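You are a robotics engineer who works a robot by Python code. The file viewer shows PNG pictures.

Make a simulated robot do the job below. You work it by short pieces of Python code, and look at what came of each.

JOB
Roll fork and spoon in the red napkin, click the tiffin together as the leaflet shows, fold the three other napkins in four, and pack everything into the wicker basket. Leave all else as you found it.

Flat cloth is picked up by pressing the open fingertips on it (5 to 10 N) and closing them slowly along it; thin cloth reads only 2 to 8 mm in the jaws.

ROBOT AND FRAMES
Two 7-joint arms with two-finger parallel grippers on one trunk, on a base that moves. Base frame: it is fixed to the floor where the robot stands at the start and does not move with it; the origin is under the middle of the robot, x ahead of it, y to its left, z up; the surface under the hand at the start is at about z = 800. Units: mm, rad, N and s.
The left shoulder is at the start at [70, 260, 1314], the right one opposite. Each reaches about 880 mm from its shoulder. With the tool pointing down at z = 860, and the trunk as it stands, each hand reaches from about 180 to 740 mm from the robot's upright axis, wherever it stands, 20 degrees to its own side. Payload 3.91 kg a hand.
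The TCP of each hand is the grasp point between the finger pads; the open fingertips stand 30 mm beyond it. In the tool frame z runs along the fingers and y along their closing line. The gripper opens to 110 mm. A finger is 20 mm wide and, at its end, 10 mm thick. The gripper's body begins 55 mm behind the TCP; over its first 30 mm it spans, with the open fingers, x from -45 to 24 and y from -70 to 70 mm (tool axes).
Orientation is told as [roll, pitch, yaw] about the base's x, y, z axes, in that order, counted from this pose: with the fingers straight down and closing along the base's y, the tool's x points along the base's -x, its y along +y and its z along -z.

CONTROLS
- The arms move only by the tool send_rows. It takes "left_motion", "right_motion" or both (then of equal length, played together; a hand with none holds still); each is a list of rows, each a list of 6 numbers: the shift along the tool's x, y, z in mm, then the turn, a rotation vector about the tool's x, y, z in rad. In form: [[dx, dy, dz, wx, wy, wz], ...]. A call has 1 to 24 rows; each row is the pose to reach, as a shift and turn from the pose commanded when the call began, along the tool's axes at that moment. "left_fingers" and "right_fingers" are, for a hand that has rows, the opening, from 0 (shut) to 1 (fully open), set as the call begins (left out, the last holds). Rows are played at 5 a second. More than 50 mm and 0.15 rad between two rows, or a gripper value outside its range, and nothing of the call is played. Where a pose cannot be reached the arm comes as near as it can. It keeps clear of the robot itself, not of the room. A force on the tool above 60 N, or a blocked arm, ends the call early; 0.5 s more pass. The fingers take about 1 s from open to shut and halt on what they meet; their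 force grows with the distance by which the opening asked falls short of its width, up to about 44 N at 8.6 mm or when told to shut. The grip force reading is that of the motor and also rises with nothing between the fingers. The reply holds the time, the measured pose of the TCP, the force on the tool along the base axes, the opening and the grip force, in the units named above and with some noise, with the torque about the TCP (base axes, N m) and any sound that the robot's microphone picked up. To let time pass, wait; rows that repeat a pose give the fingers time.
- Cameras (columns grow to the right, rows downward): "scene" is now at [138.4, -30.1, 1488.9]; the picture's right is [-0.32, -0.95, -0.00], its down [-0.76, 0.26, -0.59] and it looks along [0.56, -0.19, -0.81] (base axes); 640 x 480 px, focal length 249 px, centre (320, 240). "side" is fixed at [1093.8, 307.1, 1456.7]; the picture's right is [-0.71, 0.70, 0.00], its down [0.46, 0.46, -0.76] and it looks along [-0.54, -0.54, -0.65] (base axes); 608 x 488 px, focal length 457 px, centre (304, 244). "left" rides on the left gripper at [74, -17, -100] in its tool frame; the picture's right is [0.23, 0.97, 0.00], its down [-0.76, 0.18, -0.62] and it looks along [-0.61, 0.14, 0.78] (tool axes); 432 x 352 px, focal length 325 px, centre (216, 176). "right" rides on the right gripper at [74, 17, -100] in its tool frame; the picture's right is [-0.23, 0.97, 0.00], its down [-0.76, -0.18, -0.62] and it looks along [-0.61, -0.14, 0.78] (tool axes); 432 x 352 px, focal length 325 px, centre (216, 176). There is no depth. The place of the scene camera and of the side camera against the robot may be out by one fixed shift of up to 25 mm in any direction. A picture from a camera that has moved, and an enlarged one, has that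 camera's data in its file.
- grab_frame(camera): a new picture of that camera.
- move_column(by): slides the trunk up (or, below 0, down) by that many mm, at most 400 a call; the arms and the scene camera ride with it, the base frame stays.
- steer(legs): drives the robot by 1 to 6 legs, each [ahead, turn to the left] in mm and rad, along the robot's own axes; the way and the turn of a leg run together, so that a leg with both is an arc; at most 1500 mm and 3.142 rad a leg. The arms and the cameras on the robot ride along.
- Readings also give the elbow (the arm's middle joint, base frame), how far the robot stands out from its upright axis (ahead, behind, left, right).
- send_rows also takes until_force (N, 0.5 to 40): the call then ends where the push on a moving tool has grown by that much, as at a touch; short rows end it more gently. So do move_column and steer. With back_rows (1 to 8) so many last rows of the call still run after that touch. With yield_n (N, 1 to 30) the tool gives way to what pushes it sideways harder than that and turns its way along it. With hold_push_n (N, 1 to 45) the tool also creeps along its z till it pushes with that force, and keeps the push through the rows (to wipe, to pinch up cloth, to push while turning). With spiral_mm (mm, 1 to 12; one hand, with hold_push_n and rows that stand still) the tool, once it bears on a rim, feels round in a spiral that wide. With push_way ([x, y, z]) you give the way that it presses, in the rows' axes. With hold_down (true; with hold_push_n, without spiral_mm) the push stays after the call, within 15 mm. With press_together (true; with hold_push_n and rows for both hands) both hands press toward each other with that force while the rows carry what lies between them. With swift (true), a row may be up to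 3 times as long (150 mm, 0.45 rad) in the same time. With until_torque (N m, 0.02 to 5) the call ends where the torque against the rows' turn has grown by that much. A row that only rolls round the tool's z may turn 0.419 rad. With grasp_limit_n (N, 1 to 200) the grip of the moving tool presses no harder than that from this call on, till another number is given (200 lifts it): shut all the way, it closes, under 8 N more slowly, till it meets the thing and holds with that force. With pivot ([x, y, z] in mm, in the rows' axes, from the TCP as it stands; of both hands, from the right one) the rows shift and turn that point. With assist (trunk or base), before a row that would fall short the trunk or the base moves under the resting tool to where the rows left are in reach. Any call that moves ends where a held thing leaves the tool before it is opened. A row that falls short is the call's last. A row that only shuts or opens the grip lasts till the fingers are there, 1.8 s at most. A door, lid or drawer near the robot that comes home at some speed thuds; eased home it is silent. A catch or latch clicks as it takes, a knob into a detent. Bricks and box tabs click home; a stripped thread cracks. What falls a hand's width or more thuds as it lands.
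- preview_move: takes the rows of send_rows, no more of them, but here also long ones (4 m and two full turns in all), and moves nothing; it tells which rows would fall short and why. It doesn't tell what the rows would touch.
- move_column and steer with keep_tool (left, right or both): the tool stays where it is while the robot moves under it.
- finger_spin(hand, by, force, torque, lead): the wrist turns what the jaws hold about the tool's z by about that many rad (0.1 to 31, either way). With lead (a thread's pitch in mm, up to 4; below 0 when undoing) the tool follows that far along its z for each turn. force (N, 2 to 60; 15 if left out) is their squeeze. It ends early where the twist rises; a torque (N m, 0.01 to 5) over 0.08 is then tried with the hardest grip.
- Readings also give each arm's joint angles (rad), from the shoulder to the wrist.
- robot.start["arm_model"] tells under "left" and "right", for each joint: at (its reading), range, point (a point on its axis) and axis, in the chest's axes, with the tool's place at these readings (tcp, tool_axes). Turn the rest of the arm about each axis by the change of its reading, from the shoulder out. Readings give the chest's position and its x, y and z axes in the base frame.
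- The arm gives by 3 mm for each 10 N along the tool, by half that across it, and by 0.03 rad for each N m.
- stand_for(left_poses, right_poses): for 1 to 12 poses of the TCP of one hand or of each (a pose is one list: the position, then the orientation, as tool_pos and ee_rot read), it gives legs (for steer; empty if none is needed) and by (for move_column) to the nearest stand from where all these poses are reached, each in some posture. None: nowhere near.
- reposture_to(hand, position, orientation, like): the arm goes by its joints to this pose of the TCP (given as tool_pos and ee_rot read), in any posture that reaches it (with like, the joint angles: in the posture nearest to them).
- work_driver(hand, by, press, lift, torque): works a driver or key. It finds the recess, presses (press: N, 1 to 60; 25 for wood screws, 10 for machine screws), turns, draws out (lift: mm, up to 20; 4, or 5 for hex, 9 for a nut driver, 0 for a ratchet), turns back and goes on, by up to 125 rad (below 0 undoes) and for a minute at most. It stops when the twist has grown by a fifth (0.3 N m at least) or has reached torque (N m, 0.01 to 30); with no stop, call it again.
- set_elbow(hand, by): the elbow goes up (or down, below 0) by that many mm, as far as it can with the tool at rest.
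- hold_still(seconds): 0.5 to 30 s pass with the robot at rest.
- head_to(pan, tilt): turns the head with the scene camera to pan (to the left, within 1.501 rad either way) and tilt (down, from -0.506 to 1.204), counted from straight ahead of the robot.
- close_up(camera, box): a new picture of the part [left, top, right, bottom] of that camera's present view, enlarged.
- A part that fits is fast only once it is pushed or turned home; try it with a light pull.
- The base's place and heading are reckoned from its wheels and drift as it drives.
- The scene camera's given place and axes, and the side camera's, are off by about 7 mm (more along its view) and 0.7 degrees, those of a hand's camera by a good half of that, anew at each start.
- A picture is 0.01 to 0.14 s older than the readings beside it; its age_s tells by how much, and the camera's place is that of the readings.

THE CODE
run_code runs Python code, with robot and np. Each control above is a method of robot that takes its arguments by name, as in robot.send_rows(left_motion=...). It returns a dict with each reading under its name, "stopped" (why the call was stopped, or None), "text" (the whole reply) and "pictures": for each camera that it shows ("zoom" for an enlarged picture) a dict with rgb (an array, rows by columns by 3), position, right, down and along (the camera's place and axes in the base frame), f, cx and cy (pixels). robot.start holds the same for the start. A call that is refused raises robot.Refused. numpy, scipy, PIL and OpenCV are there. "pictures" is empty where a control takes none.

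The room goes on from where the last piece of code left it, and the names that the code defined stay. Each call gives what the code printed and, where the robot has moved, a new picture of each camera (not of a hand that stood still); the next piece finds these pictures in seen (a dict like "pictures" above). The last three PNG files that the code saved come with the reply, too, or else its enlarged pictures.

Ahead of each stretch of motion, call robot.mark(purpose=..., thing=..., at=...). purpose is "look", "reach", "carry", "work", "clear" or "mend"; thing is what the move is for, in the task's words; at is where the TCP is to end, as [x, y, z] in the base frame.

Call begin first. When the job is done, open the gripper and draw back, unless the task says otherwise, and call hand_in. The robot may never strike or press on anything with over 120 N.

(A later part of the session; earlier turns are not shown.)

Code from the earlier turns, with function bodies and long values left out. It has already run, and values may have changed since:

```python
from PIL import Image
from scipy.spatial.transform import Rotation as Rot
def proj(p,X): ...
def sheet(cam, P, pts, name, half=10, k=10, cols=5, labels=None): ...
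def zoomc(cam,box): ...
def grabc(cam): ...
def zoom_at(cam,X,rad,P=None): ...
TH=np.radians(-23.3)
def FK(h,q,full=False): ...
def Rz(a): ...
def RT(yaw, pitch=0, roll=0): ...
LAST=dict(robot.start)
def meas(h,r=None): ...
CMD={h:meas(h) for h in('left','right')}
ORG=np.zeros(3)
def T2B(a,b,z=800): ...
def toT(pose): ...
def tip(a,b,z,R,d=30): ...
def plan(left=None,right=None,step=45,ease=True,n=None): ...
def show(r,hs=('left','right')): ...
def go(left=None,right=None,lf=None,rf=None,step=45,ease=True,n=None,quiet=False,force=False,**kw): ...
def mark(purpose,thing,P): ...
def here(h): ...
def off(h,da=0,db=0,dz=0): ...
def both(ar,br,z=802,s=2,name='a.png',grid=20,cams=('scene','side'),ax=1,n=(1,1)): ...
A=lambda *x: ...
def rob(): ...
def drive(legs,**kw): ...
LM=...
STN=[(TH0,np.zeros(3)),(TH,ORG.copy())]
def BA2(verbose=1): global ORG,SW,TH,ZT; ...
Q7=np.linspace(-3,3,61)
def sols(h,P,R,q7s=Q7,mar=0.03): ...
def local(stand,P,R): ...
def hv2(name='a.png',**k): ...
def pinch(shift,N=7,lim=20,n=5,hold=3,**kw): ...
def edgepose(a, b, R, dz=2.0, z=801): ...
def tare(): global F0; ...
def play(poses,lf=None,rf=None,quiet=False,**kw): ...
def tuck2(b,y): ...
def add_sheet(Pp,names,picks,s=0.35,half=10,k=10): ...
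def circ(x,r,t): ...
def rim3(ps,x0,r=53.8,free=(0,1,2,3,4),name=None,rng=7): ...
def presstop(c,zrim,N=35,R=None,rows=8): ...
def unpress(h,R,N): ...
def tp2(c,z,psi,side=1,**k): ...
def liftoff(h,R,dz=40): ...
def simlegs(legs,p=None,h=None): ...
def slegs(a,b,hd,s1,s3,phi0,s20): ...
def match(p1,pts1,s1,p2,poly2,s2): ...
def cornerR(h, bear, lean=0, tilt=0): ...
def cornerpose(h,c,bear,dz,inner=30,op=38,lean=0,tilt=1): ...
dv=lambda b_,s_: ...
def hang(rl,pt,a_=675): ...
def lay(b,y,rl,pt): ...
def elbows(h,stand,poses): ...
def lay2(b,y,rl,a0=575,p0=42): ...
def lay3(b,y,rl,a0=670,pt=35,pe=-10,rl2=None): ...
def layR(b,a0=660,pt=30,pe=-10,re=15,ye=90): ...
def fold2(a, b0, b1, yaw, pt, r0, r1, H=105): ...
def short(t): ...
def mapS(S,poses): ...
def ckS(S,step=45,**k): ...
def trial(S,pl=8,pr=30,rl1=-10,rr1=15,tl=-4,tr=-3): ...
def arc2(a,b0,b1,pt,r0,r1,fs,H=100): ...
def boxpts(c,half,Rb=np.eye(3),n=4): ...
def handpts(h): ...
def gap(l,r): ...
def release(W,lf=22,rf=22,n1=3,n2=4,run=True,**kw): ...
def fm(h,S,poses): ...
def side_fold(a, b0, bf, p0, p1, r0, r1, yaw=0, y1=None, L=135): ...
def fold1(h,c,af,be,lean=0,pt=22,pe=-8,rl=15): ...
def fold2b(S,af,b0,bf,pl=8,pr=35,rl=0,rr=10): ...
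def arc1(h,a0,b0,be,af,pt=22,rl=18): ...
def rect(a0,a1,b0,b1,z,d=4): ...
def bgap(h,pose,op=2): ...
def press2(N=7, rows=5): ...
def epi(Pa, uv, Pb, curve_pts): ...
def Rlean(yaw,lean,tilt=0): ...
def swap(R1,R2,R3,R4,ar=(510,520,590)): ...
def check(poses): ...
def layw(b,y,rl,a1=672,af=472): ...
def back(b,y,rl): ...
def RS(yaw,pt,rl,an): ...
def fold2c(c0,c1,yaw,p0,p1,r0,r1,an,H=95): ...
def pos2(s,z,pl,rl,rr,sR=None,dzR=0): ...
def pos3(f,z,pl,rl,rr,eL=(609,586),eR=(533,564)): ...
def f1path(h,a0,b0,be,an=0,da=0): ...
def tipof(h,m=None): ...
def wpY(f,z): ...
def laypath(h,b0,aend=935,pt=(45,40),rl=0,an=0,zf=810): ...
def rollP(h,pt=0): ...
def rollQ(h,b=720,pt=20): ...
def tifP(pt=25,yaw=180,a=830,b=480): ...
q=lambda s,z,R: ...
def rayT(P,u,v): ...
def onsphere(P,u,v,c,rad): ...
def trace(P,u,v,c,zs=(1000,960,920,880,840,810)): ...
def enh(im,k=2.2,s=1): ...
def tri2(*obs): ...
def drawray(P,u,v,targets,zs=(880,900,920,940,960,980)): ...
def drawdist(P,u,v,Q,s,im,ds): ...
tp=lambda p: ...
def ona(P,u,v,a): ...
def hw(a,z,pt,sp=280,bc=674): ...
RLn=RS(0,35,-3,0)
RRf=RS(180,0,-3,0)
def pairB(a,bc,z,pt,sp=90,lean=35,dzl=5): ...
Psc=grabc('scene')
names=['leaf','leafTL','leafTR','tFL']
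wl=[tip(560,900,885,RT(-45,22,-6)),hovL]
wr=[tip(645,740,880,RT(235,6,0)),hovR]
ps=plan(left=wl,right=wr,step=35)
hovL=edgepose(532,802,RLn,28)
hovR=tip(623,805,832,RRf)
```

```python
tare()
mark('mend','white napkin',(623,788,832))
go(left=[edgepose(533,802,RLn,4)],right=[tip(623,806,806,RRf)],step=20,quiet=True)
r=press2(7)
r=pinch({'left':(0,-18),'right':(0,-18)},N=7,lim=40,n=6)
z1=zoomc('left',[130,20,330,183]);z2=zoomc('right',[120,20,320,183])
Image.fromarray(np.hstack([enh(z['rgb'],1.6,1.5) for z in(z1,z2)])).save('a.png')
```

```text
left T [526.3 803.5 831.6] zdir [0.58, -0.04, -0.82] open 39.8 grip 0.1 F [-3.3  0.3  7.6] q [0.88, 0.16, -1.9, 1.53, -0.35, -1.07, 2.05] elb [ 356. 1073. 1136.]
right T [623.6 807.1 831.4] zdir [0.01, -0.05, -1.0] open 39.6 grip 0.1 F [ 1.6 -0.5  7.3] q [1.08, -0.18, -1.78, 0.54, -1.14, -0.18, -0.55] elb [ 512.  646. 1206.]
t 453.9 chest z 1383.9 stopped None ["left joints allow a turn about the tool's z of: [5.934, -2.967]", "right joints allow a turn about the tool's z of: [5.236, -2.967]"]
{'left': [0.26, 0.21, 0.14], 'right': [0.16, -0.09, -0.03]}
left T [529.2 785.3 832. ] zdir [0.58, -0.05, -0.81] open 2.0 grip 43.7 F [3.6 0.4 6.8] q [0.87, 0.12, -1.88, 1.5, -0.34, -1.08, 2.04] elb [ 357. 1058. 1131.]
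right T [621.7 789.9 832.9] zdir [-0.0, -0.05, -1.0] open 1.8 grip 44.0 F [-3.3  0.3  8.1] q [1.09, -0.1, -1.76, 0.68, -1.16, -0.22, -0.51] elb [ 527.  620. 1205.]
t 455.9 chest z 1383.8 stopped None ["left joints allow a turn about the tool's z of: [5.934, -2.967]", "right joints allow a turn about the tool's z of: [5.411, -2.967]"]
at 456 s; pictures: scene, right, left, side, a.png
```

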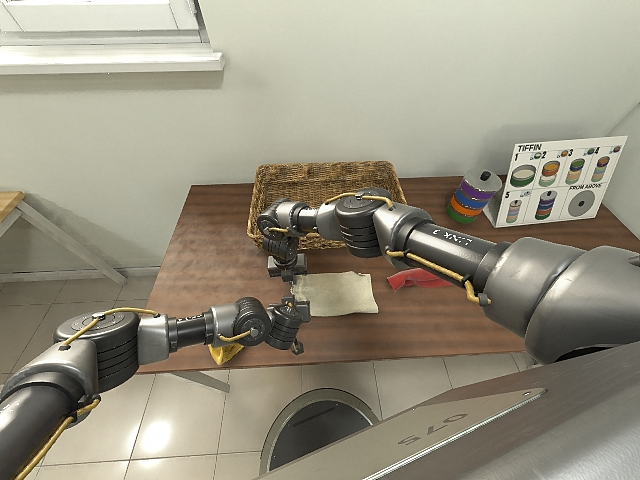

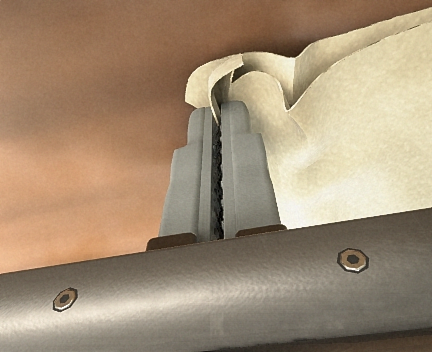

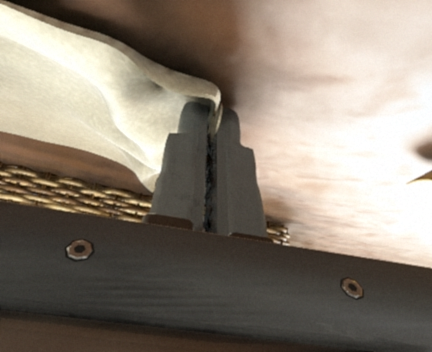

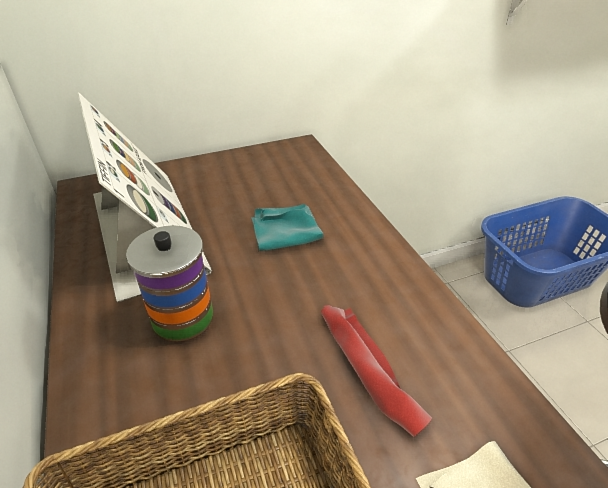

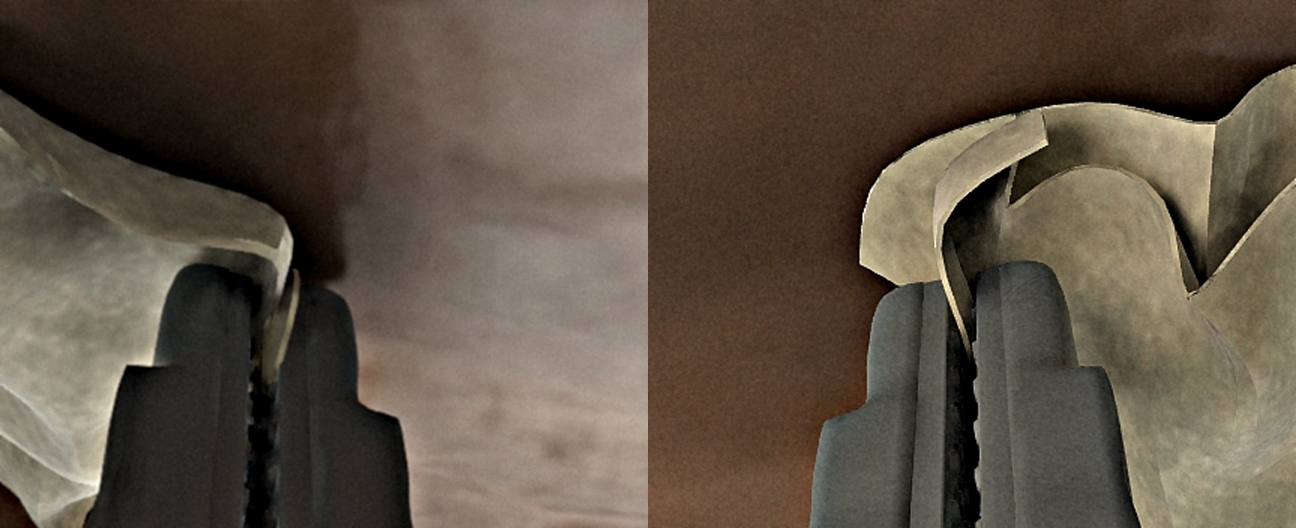

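```python
CMD['left']=(meas('left')[0]-A(0,0,2),Rz(TH)@RLn);CMD['right']=(meas('right')[0]-A(0,0,2),Rz(TH)@RRf)
mark('mend','white napkin',(622,788,856))
r=go(left=[off('left',0,-2,25)],right=[off('right',0,-2,25)],n=2)
z1=zoomc('left',[130,0,330,163]);z2=zoomc('right',[120,0,320,163])
Image.fromarray(np.hstack([enh(z['rgb'],1.6,1.5) for z in(z1,z2)])).save('a.png')
both((470,700),(480,880),803,2.2,'b.png',cams=('scene',))
```

```text
left T [529.3 783.7 853.8] zdir [0.58, -0.04, -0.82] open 2.0 grip 43.9 F [ 1.5 -0.1  0.5] q [0.86, 0.14, -1.79, 1.57, -0.44, -1.13, 2.05] elb [ 353. 1065. 1130.]
right T [623.2 786.9 855.1] zdir [-0.0, -0.05, -1.0] open 1.8 grip 44.0 F [-1.5 -0.1  0.3] q [1.12, -0.05, -1.72, 0.81, -1.22, -0.26, -0.44] elb [ 541.  604. 1216.]
t 456.9 chest z 1383.7 stopped None ["left joints allow a turn about the tool's z of: [6.109, -2.967]", "right joints allow a turn about the tool's z of: [5.585, -3.142]"]
at 457 s; pictures: scene, right, left, side, a.png, b.png
```

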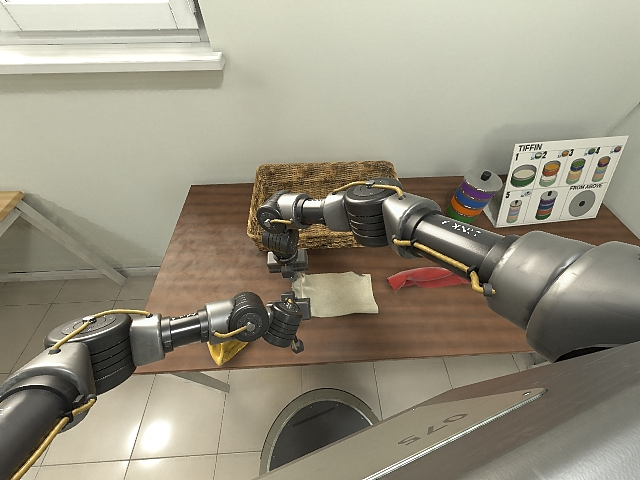

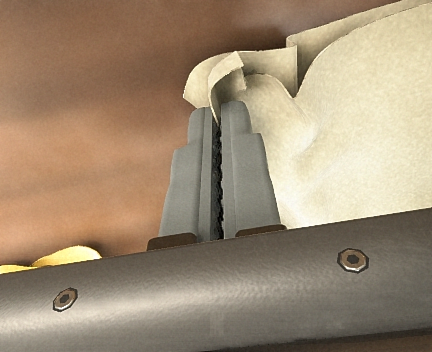

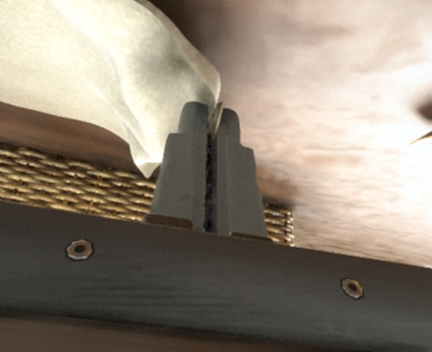

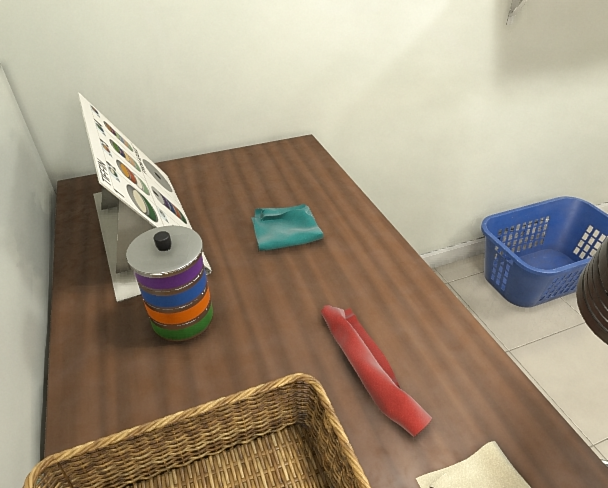

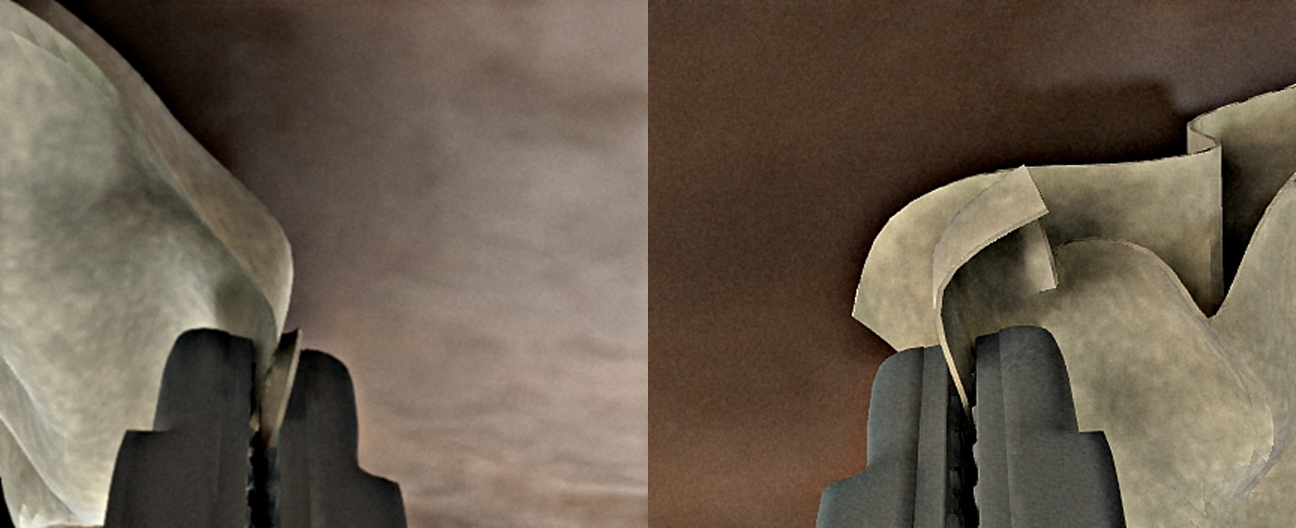

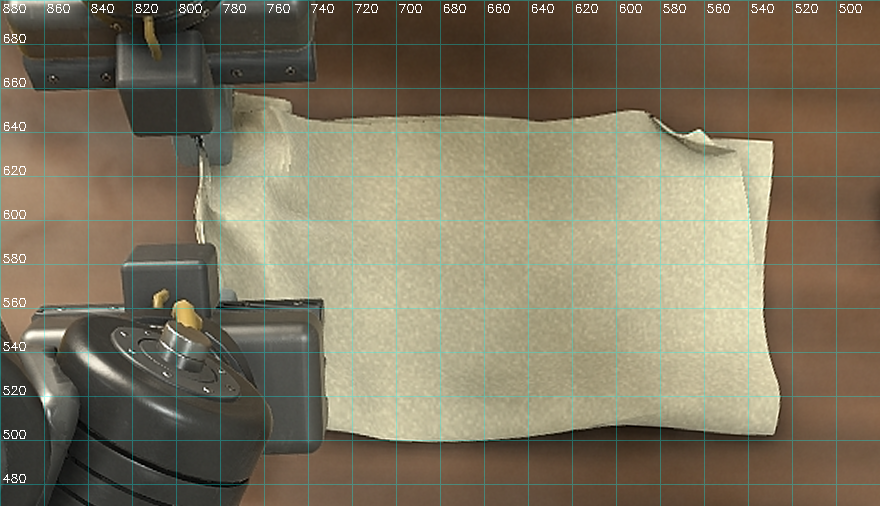

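```python
def setpair():
    global PR
    tl=tipof('left',CMD['left']);tr=tipof('right',CMD['right']);c=(tl+tr)/2
    PR={'left':(tl-c,here('left')[1]),'right':(tr-c,here('right')[1])};return c
c=setpair();print(c,PR['left'][0])
PR={h:(v*(1-2/np.linalg.norm(2*v)),R) for h,(v,R) in PR.items()}
PR['left']=(PR['left'][0],RS(0,35,0,0));PR['right']=(PR['right'][0],RS(180,0,0,0))
def pair(a,b,z,yaw=0,pt=0,rl=0):
    M=Rot.from_euler('x',rl,degrees=True).as_matrix()@Rot.from_euler('y',-pt,degrees=True).as_matrix()@Rz(np.radians(yaw))
    return {h:tip(*(A(a,b,z)+M@v),M@R) for h,(v,R) in PR.items()}
def gop(Q,**k): return go(left=[q['left'] for q in Q],right=[q['right'] for q in Q],**k)
def ckp(Q,step=35,S=None):
    k={h:[q[h] for q in Q] for h in CMD}
    return ckS(S,step,**k) if S else short(check(plan(step=step,**k)))
Q=[pair(c[0],770,870),pair(c[0],735,930),pair(c[0],700,985)]
print(ckp(Q))
mark('mend','white napkin',Q[-1]['right'][0])
r=gop(Q,step=25)
z1=zoomc('left',[130,0,330,163]);z2=zoomc('right',[120,0,320,163])
Image.fromarray(np.hstack([enh(z['rgb'],1.6,1.5) for z in(z1,z2)])).save('a.png')
```

```text
[584.8 783.9 827.2] [-38.3  -1.5   2.1]
OK
left T [ 529.7  698.8 1012. ] zdir [0.57, 0.0, -0.82] open 2.0 grip 44.2 F [ 0.7 -0.5  0.6] q [0.5, -0.09, -1.14, 1.8, -0.38, -1.72, 1.28] elb [ 291.  956. 1063.]
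right T [ 621.7  700.8 1013.7] zdir [0.0, 0.0, -1.0] open 1.8 grip 43.8 F [-0.5  0.3  0.2] q [1.53, 0.31, -1.9, 1.65, -1.23, -0.06, 0.04] elb [ 609.  481. 1360.]
t 459.8 chest z 1384.1 stopped None ["left joints allow a turn about the tool's z of: [1.047, -2.618]", "right joints allow a turn about the tool's z of: [2.967, -3.316]"]
at 461 s; pictures: scene, right, left, side, a.png
```

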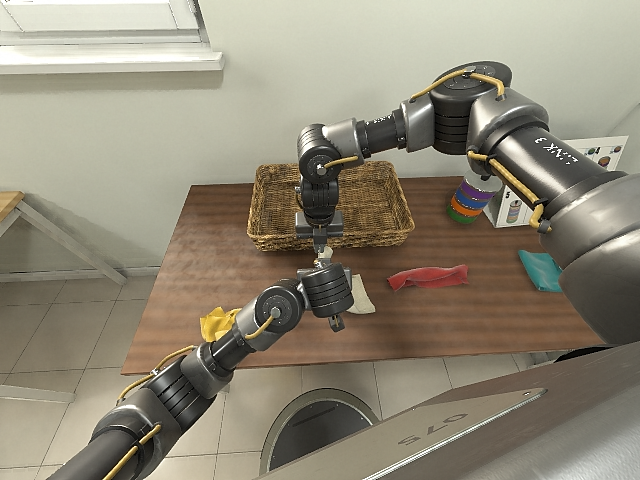

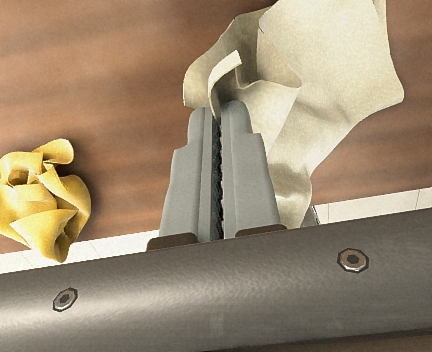

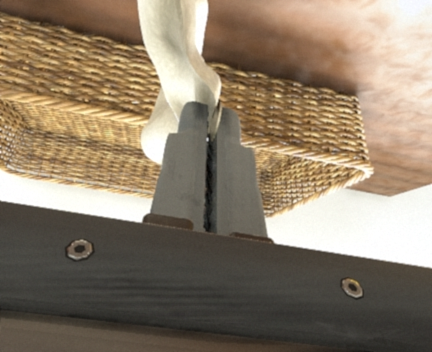

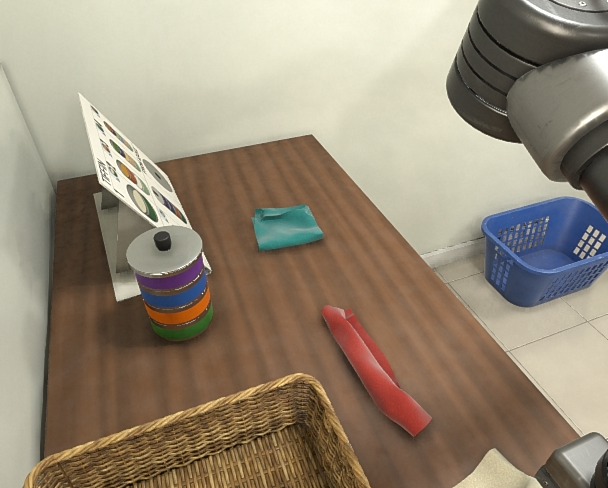

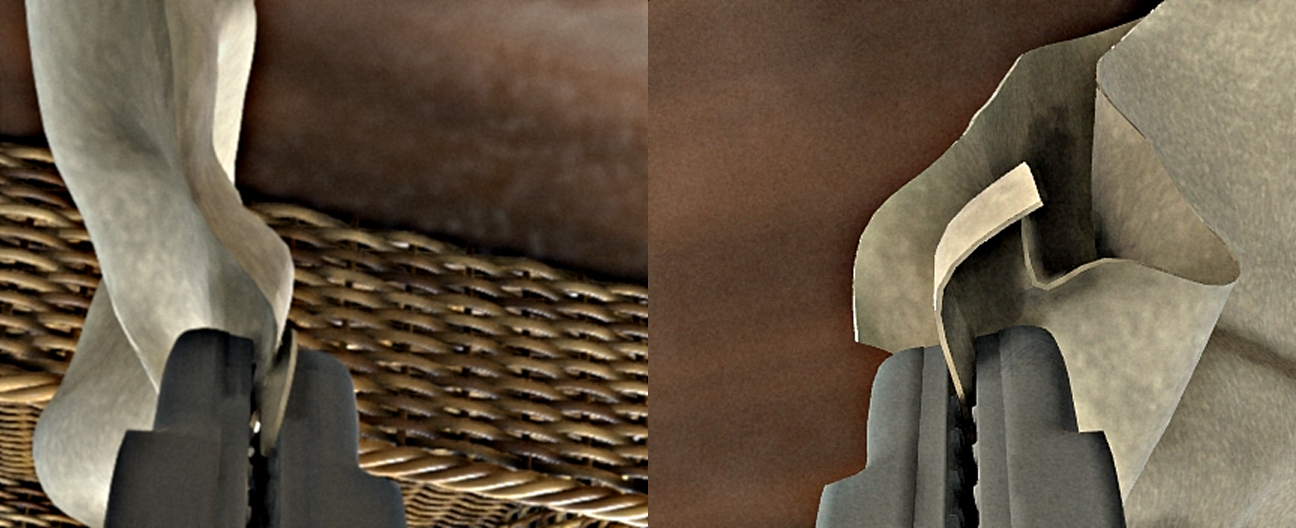

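```python
SB=(264,675,0,1384)
def mp(q,S): return {h:mapS(S,[q[h]])[0] for h in q}
BP=[(800,1200,45),(880,1190,42),(893,1100,34),(930,1055,32),(990,1000,34),(1050,950,38),(1040,925,36),(1000,895,32),(955,860,26),(925,828,20),(895,828,16)]
QB=[pair(a,657,z,-90,p) for a,z,p in BP]
print(fm('left',SB,[q['left'] for q in QB]),fm('right',SB,[q['right'] for q in QB]))
Q=[pair(590,690,1070,-25,8),pair(605,760,1150,-55,25),mp(QB[0],SB)]
print(Q[-1]['left'][0],Q[-1]['right'][0])
print(ckp(Q),ckp(Q+[mp(q,SB) for q in QB[1:]]))
ps=plan(left=[q['left'] for q in Q],right=[q['right'] for q in Q],step=30)
print([(round(np.linalg.norm(tp(l)-tp(r)),1),gap(l,r)) for l,r in zip(ps['left'],ps['right'])])
```

```text
13347779999 03589888889
[ 579.4  871.4 1217.9] [ 605.4  783.3 1220.9]
OK l:15, 16, 17,  the arm would meet the robot 33.0
[(np.float64(74.8), 43.4), (np.float64(74.8), 43.4), (np.float64(74.8), 43.4), (np.float64(74.8), 43.4), (np.float64(74.8), 43.5), (np.float64(74.7), 43.2), (np.float64(74.1), 42.6), (np.float64(73.5), 42.1), (np.float64(73.3), 42.0), (np.float64(73.7), 42.3), (np.float64(74.4), 43.0), (np.float64(74.9), 43.5), (np.float64(75.1), 43.8), (np.float64(75.2), 43.9), (np.float64(75.2), 43.9), (np.float64(75.1), 43.8), (np.float64(74.9), 43.6), (np.float64(74.8), 43.5)]
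at 461 s; pictures: scene, side
```

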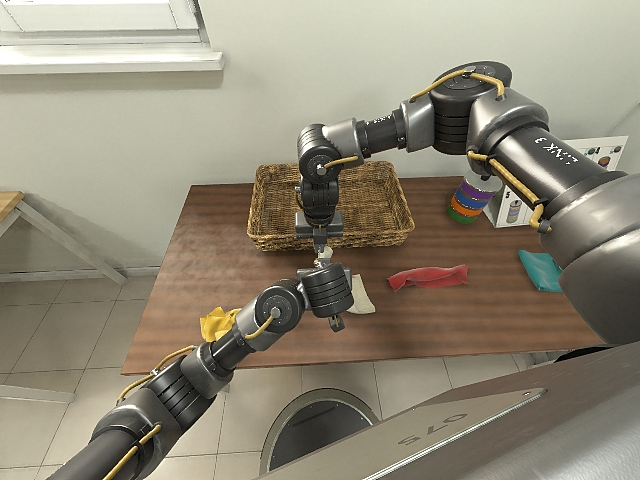

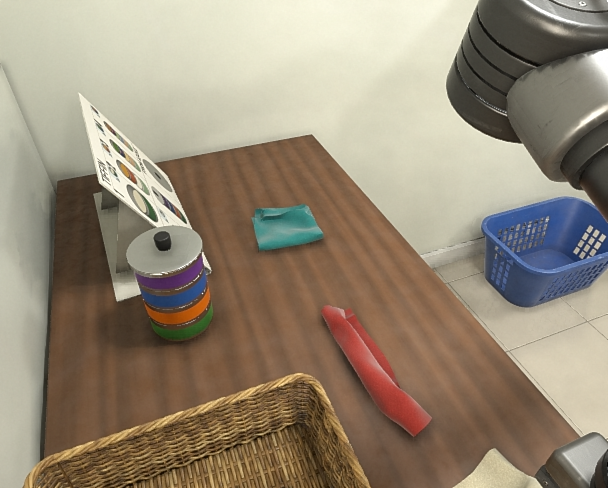

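```python
def seg_ok(S,QB,pre=Q[:2]):
    out=[]
    for i in range(1,len(QB)+1):
        t=ckp(pre+[mp(q,S) for q in QB[:i]]);out.append('.' if t=='OK' else t[0])
    return ''.join(out)
for S in [(264,675,0,1384),(264,650,0,1384),(264,700,0,1384),(264,630,0,1384)]:
    print(S,seg_ok(S,QB))
ps=plan(step=35,**{h:[q[h] for q in Q+[mp(q,SB) for q in QB[1:]]] for h in CMD});print(check(ps)[:900])
```

```text
(264, 675, 0, 1384) ..lllllllll
(264, 650, 0, 1384) ..lllllllll
(264, 700, 0, 1384) ..lllllllll
(264, 630, 0, 1384) lllllllllll
left hand would fall short: row 15, 16, 17, 18, 19, 20, 21, 22, 23, 24 (row 15: the arm would meet the robot's body; short by 33.0 mm and 0.035 rad; another posture of the arm reaches the last pose; with assist the robot looks for a place from which the rows are in reach)
at 461 s; pictures: scene, side
```

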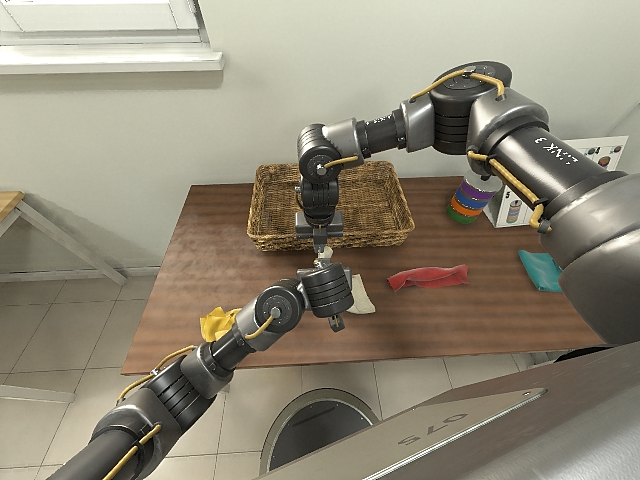

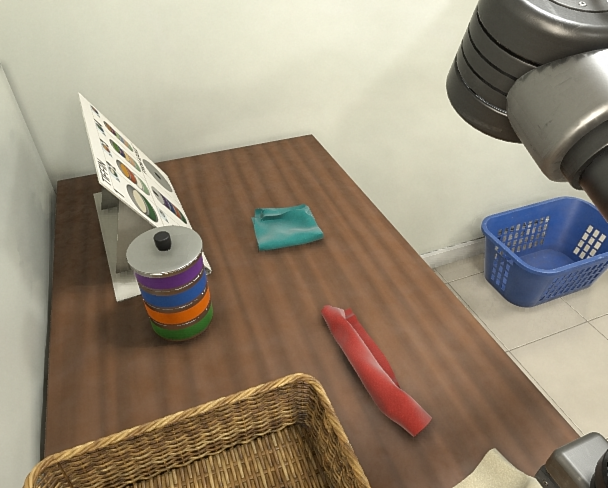

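```python
def elb(h,S,pose):
    a,b,hd,zc=S;s=sols(h,*local(S,*pose))
    if not len(s): return None
    E=np.array([FK(h,q,True)[3][3] for q in s]);o=np.argsort(E[:,2]);E=E[o];s=s[o]
    groups=[[0]]
    for i in range(1,len(E)):
        if np.linalg.norm(E[i]-E[i-1])>70: groups.append([])
        groups[-1].append(i)
    return [(E[g[0]].round().astype(int).tolist(),E[g[-1]].round().astype(int).tolist()) for g in groups]
p_,hd=rob();S0=(p_[0],p_[1],hd,p_[2])
print('now',elb('left',S0,here('left')))
for q in Q: print('Q',elb('left',S0,q['left']))
for (a,z) in [(800,1200),(880,1190),(893,1100),(930,1055),(1050,950),(925,828)]:
    for pt in (10,20,30,45,60):
        q=pair(a,657,z,-90,pt);print(a,z,pt,'L',elb('left',SB,q['left']),'R',fm('right',SB,[q['right']]))
```

```text
now [([239, 167, -326], [341, 172, -250])]
Q [([203, 175, -345], [181, 138, -342]), ([230, 201, -339], [230, 201, -339]), ([172, 115, -335], [172, 115, -335]), ([245, 210, -333], [345, 208, -256]), ([440, 179, -23], [440, 179, -23])]
Q [([233, 160, -328], [233, 160, -328]), ([385, 340, -195], [385, 340, -195]), ([426, 381, -52], [426, 381, -52]), ([434, 341, 73], [434, 341, 73])]
Q [([315, 242, -289], [315, 242, -289]), ([407, 416, 80], [407, 416, 80])]
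800 1200 10 L [([424, 391, -40], [424, 391, -40]), ([415, 412, 48], [415, 412, 48]), ([402, 400, 120], [388, 366, 179])] R 1
800 1200 20 L [([419, 403, -43], [419, 403, -43]), ([408, 418, 71], [408, 418, 71]), ([390, 384, 162], [390, 384, 162])] R 1
800 1200 30 L [([413, 423, -3], [413, 423, -3]), ([396, 399, 136], [396, 399, 136])] R 1
800 1200 45 L [([315, 242, -289], [315, 242, -289]), ([407, 416, 80], [407, 416, 80])] R 0
800 1200 60 L None R 0
880 1190 10 L [([434, 364, -27], [404, 322, 169])] R 2
880 1190 20 L [([426, 384, -41], [400, 331, 174])] R 2
880 1190 30 L [([417, 383, -91], [398, 335, 175])] R 2
880 1190 45 L [([298, 128, -273], [319, 161, -269]), ([397, 395, -136], [397, 395, -136]), ([406, 423, -70], [403, 337, 165])] R 3
880 1190 60 L [([322, 289, -283], [417, 361, 115])] R 4
893 1100 10 L [([421, 332, -126], [432, 313, 100])] R 2
893 1100 20 L [([321, 133, -254], [321, 133, -254]), ([408, 359, -140], [430, 321, 105])] R 2
893 1100 30 L [([309, 130, -264], [309, 130, -264]), ([379, 339, -206], [430, 353, 78])] R 5
893 1100 45 L [([305, 238, -297], [432, 347, 71])] R 6
893 1100 60 L [([239, 238, -339], [232, 201, -338]), ([250, 276, -334], [250, 276, -334]), ([227, 165, -332], [227, 165, -332]), ([263, 312, -323], [263, 312, -323]), ([225, 132, -322], [225, 132, -322]), ([278, 346, -305], [430, 380, 2])] R 8
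930 1055 10 L [([422, 299, -136], [445, 302, 42])] R 8
930 1055 20 L [([396, 306, -188], [442, 316, 47])] R 8
930 1055 30 L [([349, 237, -256], [441, 323, 47])] R 8
930 1055 45 L [([289, 210, -306], [280, 164, -301]), ([302, 263, -300], [302, 263, -300]), ([277, 145, -296], [277, 145, -296]), ([310, 290, -292], [439, 348, 14])] R 9
930 1055 60 L [([238, 216, -337], [234, 188, -335]), ([254, 273, -332], [254, 273, -332]), ([230, 161, -329], [230, 161, -329]), ([264, 301, -324], [264, 301, -324]), ([229, 135, -321], [229, 135, -321]), ([276, 328, -311], [440, 341, -14])] R 9
1050 950 10 L None R 0
1050 950 20 L None R 0
1050 950 30 L None R 3
1050 950 45 L [([363, 184, -228], [359, 151, -220]), ([379, 222, -217], [379, 222, -217]), ([359, 144, -216], [359, 144, -216]), ([382, 228, -213], [424, 264, -136]), ([408, 151, -132], [408, 151, -132]), ([426, 260, -132], [426, 260, -132]), ([412, 158, -129], [412, 158, -129]), ([427, 256, -128], [427, 256, -128]), ([415, 165, -127], [417, 172, -125]), ([428, 251, -125], [428, 251, -125]), ([419, 179, -124], [421, 185, -124])] R 8
1050 950 60 L [([343, 203, -257], [352, 241, -253]), ([339, 169, -252], [339, 169, -252]), ([355, 248, -250], [355, 248, -250]), ([339, 160, -249], [339, 160, -249]), ([358, 255, -247], [358, 255, -247]), ([339, 152, -245], [339, 152, -245]), ([361, 261, -244], [418, 259, -151]), ([408, 148, -130], [412, 156, -128])] R 8
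925 828 10 L [([351, 179, -242], [404, 228, -178])] R 4
925 828 20 L [([313, 178, -279], [331, 215, -272]), ([309, 144, -271], [309, 144, -271]), ([337, 223, -267], [402, 274, -183]), ([389, 160, -180], [392, 168, -178]), ([405, 272, -177], [405, 272, -177]), ([395, 174, -176], [400, 185, -172]), ([408, 269, -171], [408, 269, -171]), ([402, 189, -170], [402, 189, -170]), ([411, 264, -166], [415, 254, -158])] R 8
925 828 30 L [([289, 198, -304], [301, 230, -300]), ([280, 156, -298], [280, 156, -298]), ([306, 240, -297], [306, 240, -297]), ([280, 146, -294], [280, 146, -294]), ([311, 249, -293], [412, 273, -163]), ([399, 152, -154], [399, 152, -154])] R 9
925 828 45 L [([255, 218, -328], [250, 180, -324]), ([267, 254, -324], [267, 254, -324]), ([249, 168, -321], [249, 168, -321]), ([272, 266, -321], [272, 266, -321]), ([250, 156, -317], [250, 156, -317]), ([278, 276, -317], [278, 276, -317]), ([251, 144, -313], [251, 144, -313]), ([285, 286, -312], [400, 281, -186])] R 9
925 828 60 L [([238, 230, -339], [249, 263, -335]), ([236, 185, -333], [236, 185, -333]), ([254, 272, -332], [254, 272, -332]), ([237, 174, -330], [237, 174, -330]), ([260, 281, -328], [260, 281, -328]), ([239, 163, -326], [239, 163, -326]), ([267, 289, -323], [267, 289, -323]), ([241, 153, -321], [241, 153, -321]), ([274, 296, -318], [374, 273, -226])] R 8
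at 461 s; pictures: none, as the robot has not moved
```

```python
Q=[pair(590,700,1060,-25,4),pair(620,780,1125,-70,14)]
print(ckp(Q),elb('left',S0,Q[-1]['left']))
if ckp(Q)=='OK':
    mark('mend','white napkin',Q[-1]['right'][0])
    r=gop(Q,step=30)
    Z=zoom_at('scene',T2B(625,780,990),140);Image.fromarray(enh(Z['rgb'],1.5,1.6)).save('a.png')
    print(seg_ok(SB,[pair(a,657,z,-90,p) for a,z,p in [(830,1195,20),(880,1190,24),(893,1100,26),(930,1055,30),(990,1000,34),(1050,950,42),(1040,925,38),(1000,895,32),(955,860,26),(925,828,20),(895,828,16)]],pre=[]))
```

```text
l:11, 12, 13 the arm would meet the robot 10.0 [([403, 355, -154], [403, 355, -154]), ([420, 389, -73], [420, 389, -73]), ([427, 389, 3], [427, 389, 3]), ([428, 365, 71], [422, 323, 126])]
at 461 s; pictures: scene, side
```

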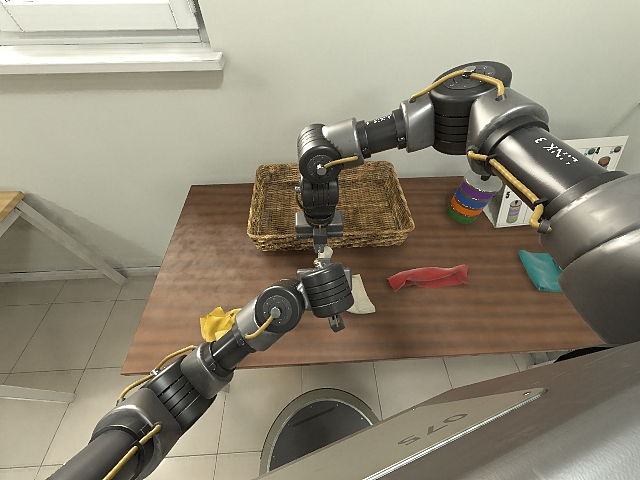

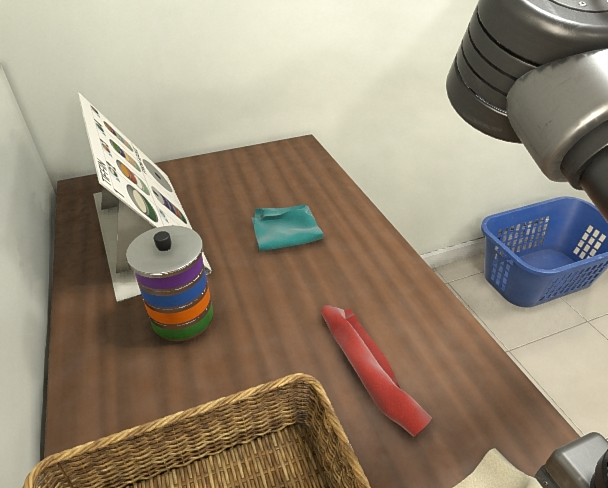

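```python
Q7f=np.linspace(Q7.min(),Q7.max(),1500)
def elb(h,S,pose):
    s=sols(h,*local(S,*pose),q7s=Q7f)
    if not len(s): return None
    E=np.array([FK(h,q,True)[3][3] for q in s]);o=np.argsort(E[:,2]);E=E[o];s=s[o]
    from scipy.cluster.hierarchy import fcluster,linkage
    lab=fcluster(linkage(s,'single'),0.45,'distance') if len(s)>1 else np.ones(1)
    out=[]
    for l in np.unique(lab):
        e=E[lab==l];out.append((e[0].round().astype(int).tolist(),e[-1].round().astype(int).tolist()))
    return out
print('now',elb('left',S0,here('left')),LAST['left_joint angles'])
for args in [(590,720,1010,-15,0),(595,750,1030,-30,0),(600,780,1050,-45,0),(600,780,1050,-45,10),(610,790,1090,-60,10),(620,780,1125,-70,14)]:
    q=pair(*args);print(args,elb('left',S0,q['left']),ckp([q]))
```

```text
now [([238, 165, -326], [345, 167, -244]), ([408, 103, -69], [408, 97, -55])] [0.504, -0.094, -1.145, 1.799, -0.384, -1.716, 1.285]
(590, 720, 1010, -15, 0) [([200, 187, -349], [323, 211, -279]), ([428, 199, -110], [436, 187, -66])] OK
(595, 750, 1030, -30, 0) [([171, 163, -353], [283, 221, -312]), ([407, 287, -172], [417, 155, 110])] OK
(600, 780, 1050, -45, 0) [([208, 151, -336], [251, 196, -327]), ([391, 336, -188], [432, 249, 112])] OK
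(600, 780, 1050, -45, 10) [([184, 151, -345], [228, 192, -338]), ([344, 331, -253], [440, 262, 83])] l:7 the arm would meet the robot 17.0
(610, 790, 1090, -60, 10) [([382, 355, -193], [428, 301, 120])] l:11 the arm would meet the robot 10.0
(620, 780, 1125, -70, 14) [([401, 350, -162], [418, 298, 146])] l:11, 12, 13 the arm would meet the robot 5.0
at 461 s; pictures: scene, side
```

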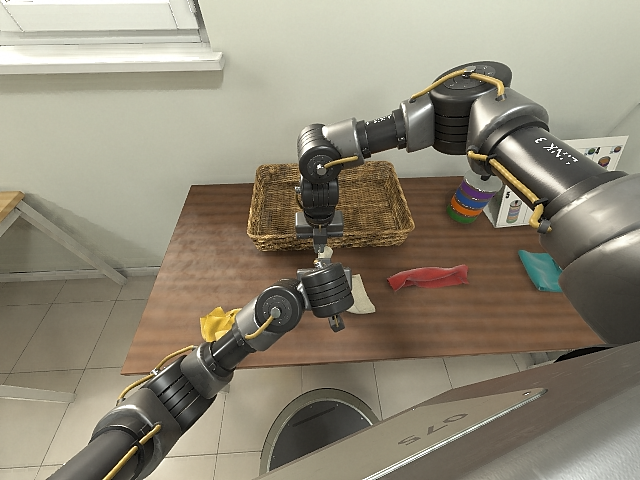

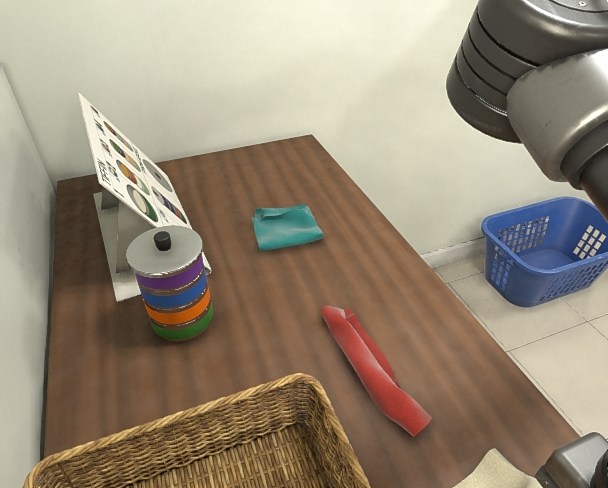

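```python
def pairR(a,b,z,yaw,pt,an=16):
    # pitch about the robot's lateral axis
    M=Rz(np.radians(an))@Rot.from_euler('y',-pt,degrees=True).as_matrix()@Rz(np.radians(yaw-an))
    return {h:tip(*(A(a,b,z)+M@v),M@R) for h,(v,R) in PR.items()}
for args in [(640,800,1095,-74,35),(640,800,1095,-74,45),(640,800,1095,-74,55),(660,840,1095,-74,40),(660,840,1095,-74,50),(650,860,1130,-74,45),(650,860,1130,-74,55)]:
    q=pairR(*args);print(args,elb('left',S0,q['left']),ckp([pair(595,725,1045,-25,10),q]))
```

```text
(640, 800, 1095, -74, 35) [([235, 128, -315], [264, 162, -311]), ([351, 327, -246], [431, 299, 109])] l:9, 12, 13, 1 the arm would meet the robot 7.0
(640, 800, 1095, -74, 45) [([288, 272, -310], [437, 306, 83])] l:9, 10, 11, 1 the arm would meet the robot 7.0
(640, 800, 1095, -74, 55) [([205, 218, -352], [443, 320, 39])] OK
(660, 840, 1095, -74, 40) [([260, 133, -303], [249, 117, -302]), ([324, 320, -276], [430, 341, 90])] l:9, 10, 11, 1 the arm would meet the robot 17.0
(660, 840, 1095, -74, 50) [([257, 234, -329], [433, 352, 58])] l:9, 10, 11, 1 the arm would meet the robot 8.0
(650, 860, 1130, -74, 45) [([261, 152, -310], [243, 119, -307]), ([331, 355, -258], [416, 372, 107])] l:10, 14, 15 the arm would meet the robot 20.0
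(650, 860, 1130, -74, 55) [([271, 276, -321], [422, 384, 70])] l:10, 11, 12,  the arm would meet the robot 9.0
at 461 s; pictures: scene, side
```

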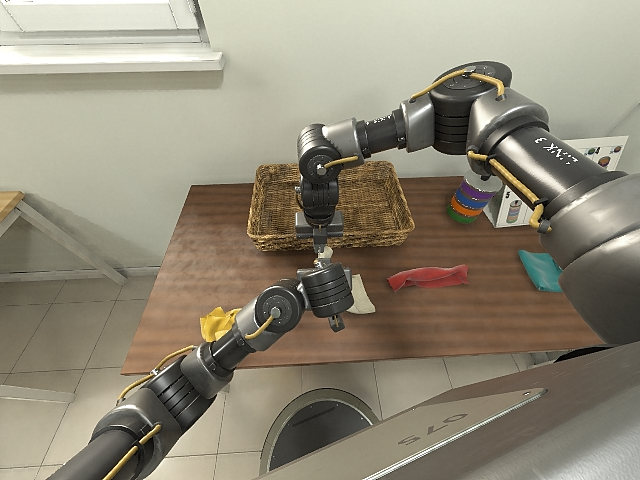

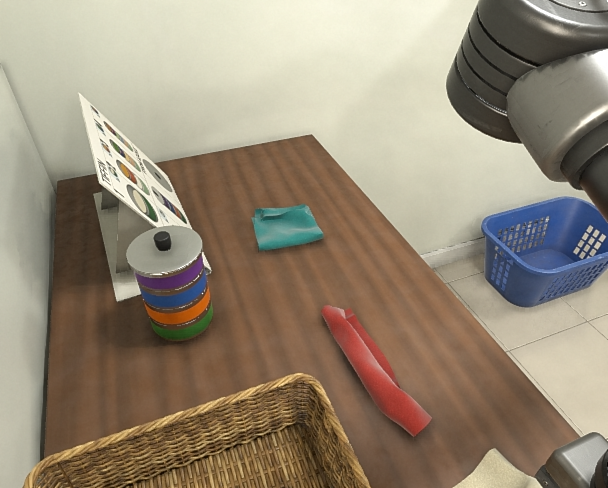

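```python
Q=[pair(595,725,1045,-25,10),pairR(640,800,1095,-74,55)]
ps=plan(left=[q['left'] for q in Q],right=[q['right'] for q in Q],step=35)
print([(float(round(np.linalg.norm(tp(l)-tp(r)),1)),gap(l,r)) for l,r in zip(ps['left'],ps['right'])])
mark('mend','white napkin',Q[-1]['right'][0])
r=play(ps)
c_=dict(CMD);r=robot.set_elbow(hand='left',by=300);LAST=r;show(r)
Z=zoom_at('scene',T2B(650,800,970),140);Image.fromarray(enh(Z['rgb'],1.5,1.6)).save('a.png')
```

```text
[(74.3, 42.9), (74.0, 42.6), (74.3, 42.9), (74.8, 43.4), (74.8, 43.3), (74.7, 42.8), (74.8, 42.7), (75.0, 42.8), (75.3, 42.8), (75.5, 42.9), (75.7, 43.2), (75.8, 43.4), (75.7, 43.5), (75.4, 43.4), (75.1, 43.4), (74.8, 43.5)]
left T [ 603.   846.2 1108.3] zdir [0.8, -0.37, -0.47] open 2.0 grip 43.4 F [ 1.  -1.1  2. ] q [0.39, 0.15, -0.48, 2.05, -0.84, -1.02, -0.29] elb [ 241. 1051. 1047.]
right T [ 629.2  759.3 1112.2] zdir [0.79, 0.22, -0.57] open 1.8 grip 43.5 F [-0.4  0.5  0. ] q [1.85, -0.21, -2.4, 2.1, -1.4, -0.89, 2.52] elb [ 548.  658. 1464.]
t 464.2 chest z 1384.8 stopped None ["left joints allow a turn about the tool's z of: [3.142, -1.571]", "right joints allow a turn about the tool's z of: [0.524, -5.411]"]
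left T [ 603.6  846.  1108.4] zdir [0.8, -0.37, -0.47] open 2.0 grip 43.7 F [ 1.  -1.2  1.9] q [1.5, 0.41, -2.15, 2.06, 0.15, -0.92, 0.48] elb [ 397. 1184. 1345.]
right T [ 629.7  758.1 1111.5] zdir [0.79, 0.22, -0.57] open 1.8 grip 43.9 F [-0.3  0.5 -0.1] q [1.85, -0.21, -2.4, 2.09, -1.4, -0.89, 2.51] elb [ 548.  657. 1463.]
t 466.9 chest z 1385.7 stopped None []
at 467 s; pictures: scene, right, left, side, a.png
```

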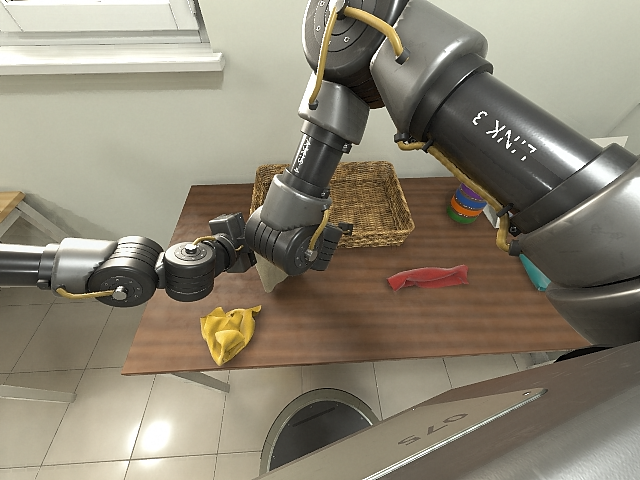

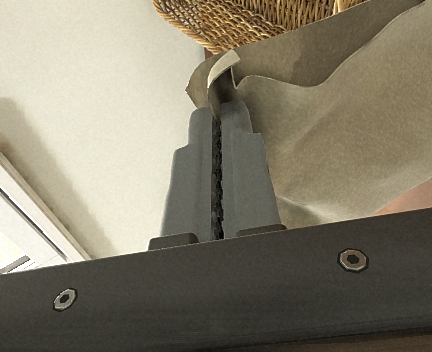

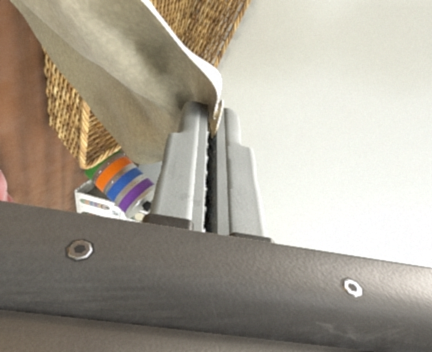

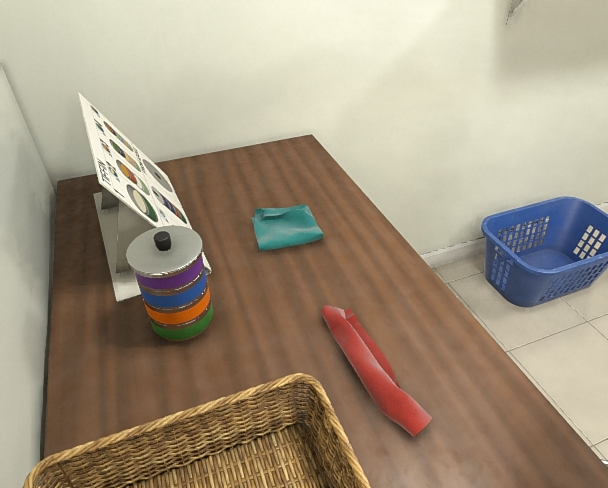

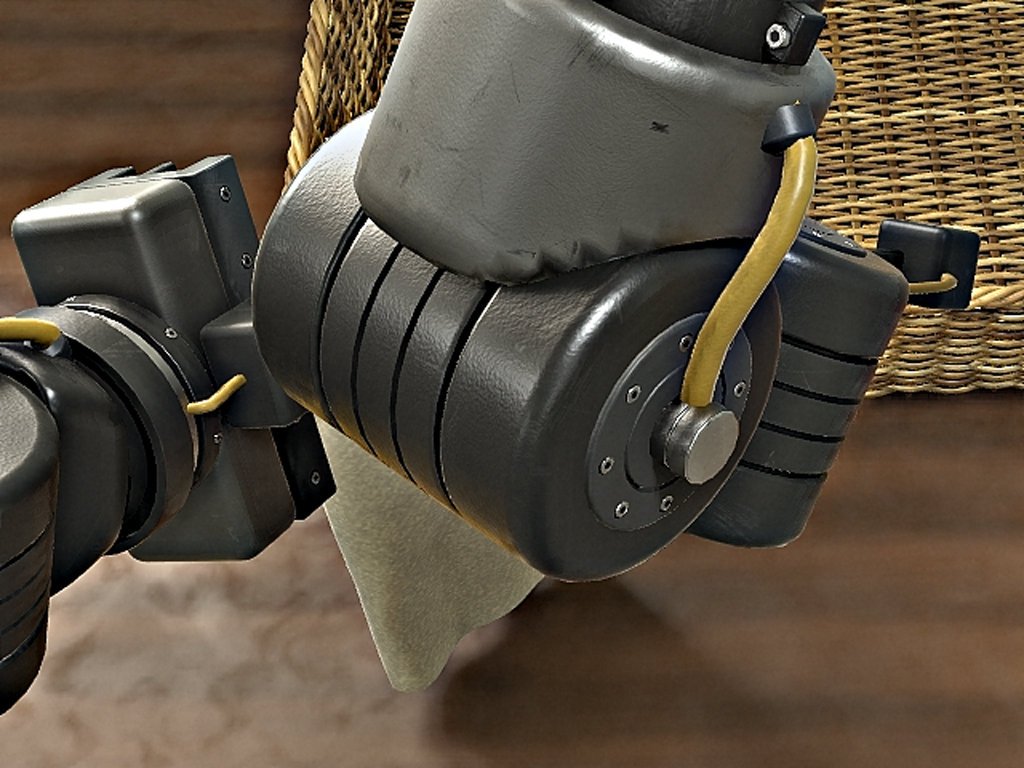

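```python
BP=[(840,1195,22),(880,1185,24),(893,1100,26),(930,1055,30),(990,1000,34),(1050,950,42),(1040,925,38),(1000,895,32),(955,860,26),(925,828,20),(895,828,16)]
QB=[pair(a,657,z,-90,p) for a,z,p in BP]
for S in [(264,675,0,1385),(264,655,0,1385),(264,700,0,1385)]: print(S,seg_ok(S,QB,pre=[]))
print(mp(QB[0],SB)['right'][0])
L=slegs(264,675,0,0,150,-15,30);print(L)
```

```text
(264, 675, 0, 1385) ...........
(264, 655, 0, 1385) ...........
(264, 700, 0, 1385) ...........
[ 653.2  796.1 1223.2]
[[0.0, -0.48356375021574877], [22.93904980162902, 0.0], [150.0, 0.20830235959540705]]
at 467 s; pictures: scene, side
```

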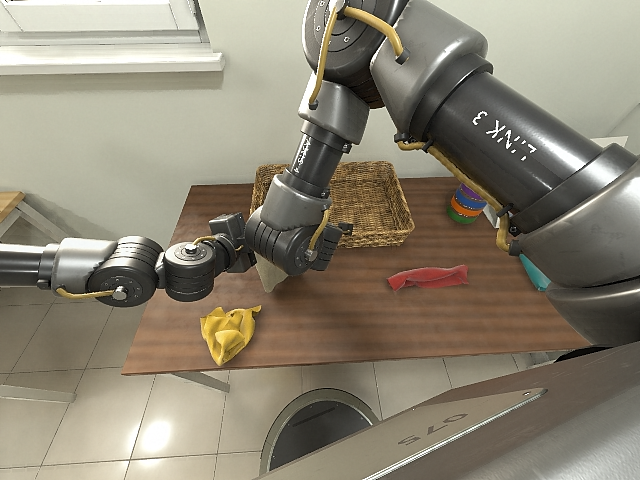

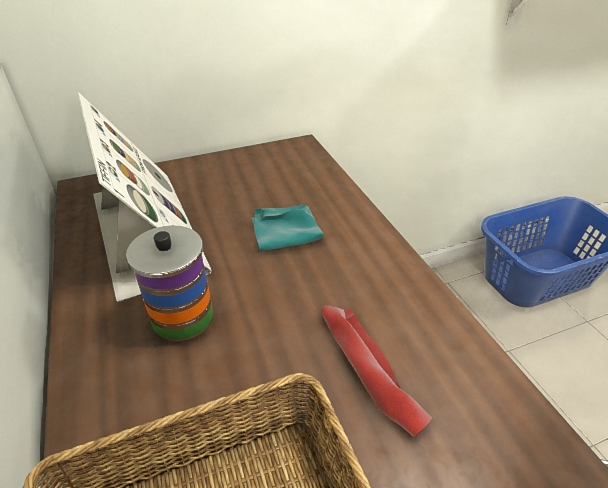

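```python
SB=(264,700,0,1385)
Q=[mp(QB[0],SB)]
mark('carry','white napkin',Q[-1]['right'][0])
r=gop(Q,step=30,quiet=True)
mark('carry','white napkin',QB[0]['right'][0])
r=drive([[40,float(np.radians(-15.8))],[130,0]])
STN.append((TH,ORG.copy()));CUR=len(STN)-1; Psc=grabc('scene')
sheet('scene',Psc,[proj(Psc,T2B(*LM[n])) for n in names],'b.png',labels=names,cols=4)
Z=zoom_at('scene',T2B(850,657,1040),150);Image.fromarray(enh(Z['rgb'],1.5,1.6)).save('a.png')
```

```text
left T [ 825.3  707.6 1219.6] zdir [0.3, -0.58, -0.76] open 2.0 grip 44.5 F [-0.3 -1.7  0.7] q [1.92, 0.39, -1.98, 1.86, -0.56, -0.05, 1.39] elb [ 676. 1073. 1496.]
right T [ 827.6  615.  1221.2] zdir [0.37, -0.01, -0.93] open 1.8 grip 44.0 F [-0.   1.  -0.3] q [2.09, 0.15, -2.05, 1.8, -1.1, 0.03, 1.63] elb [ 663.  409. 1559.]
t 472.4 chest z 1383.6 stopped None []
robot (array([ 260.7,  700.5, 1383.6]), np.float64(-0.4315444339701444))
at 475 s; pictures: scene, right, left, side, b.png, a.png
```

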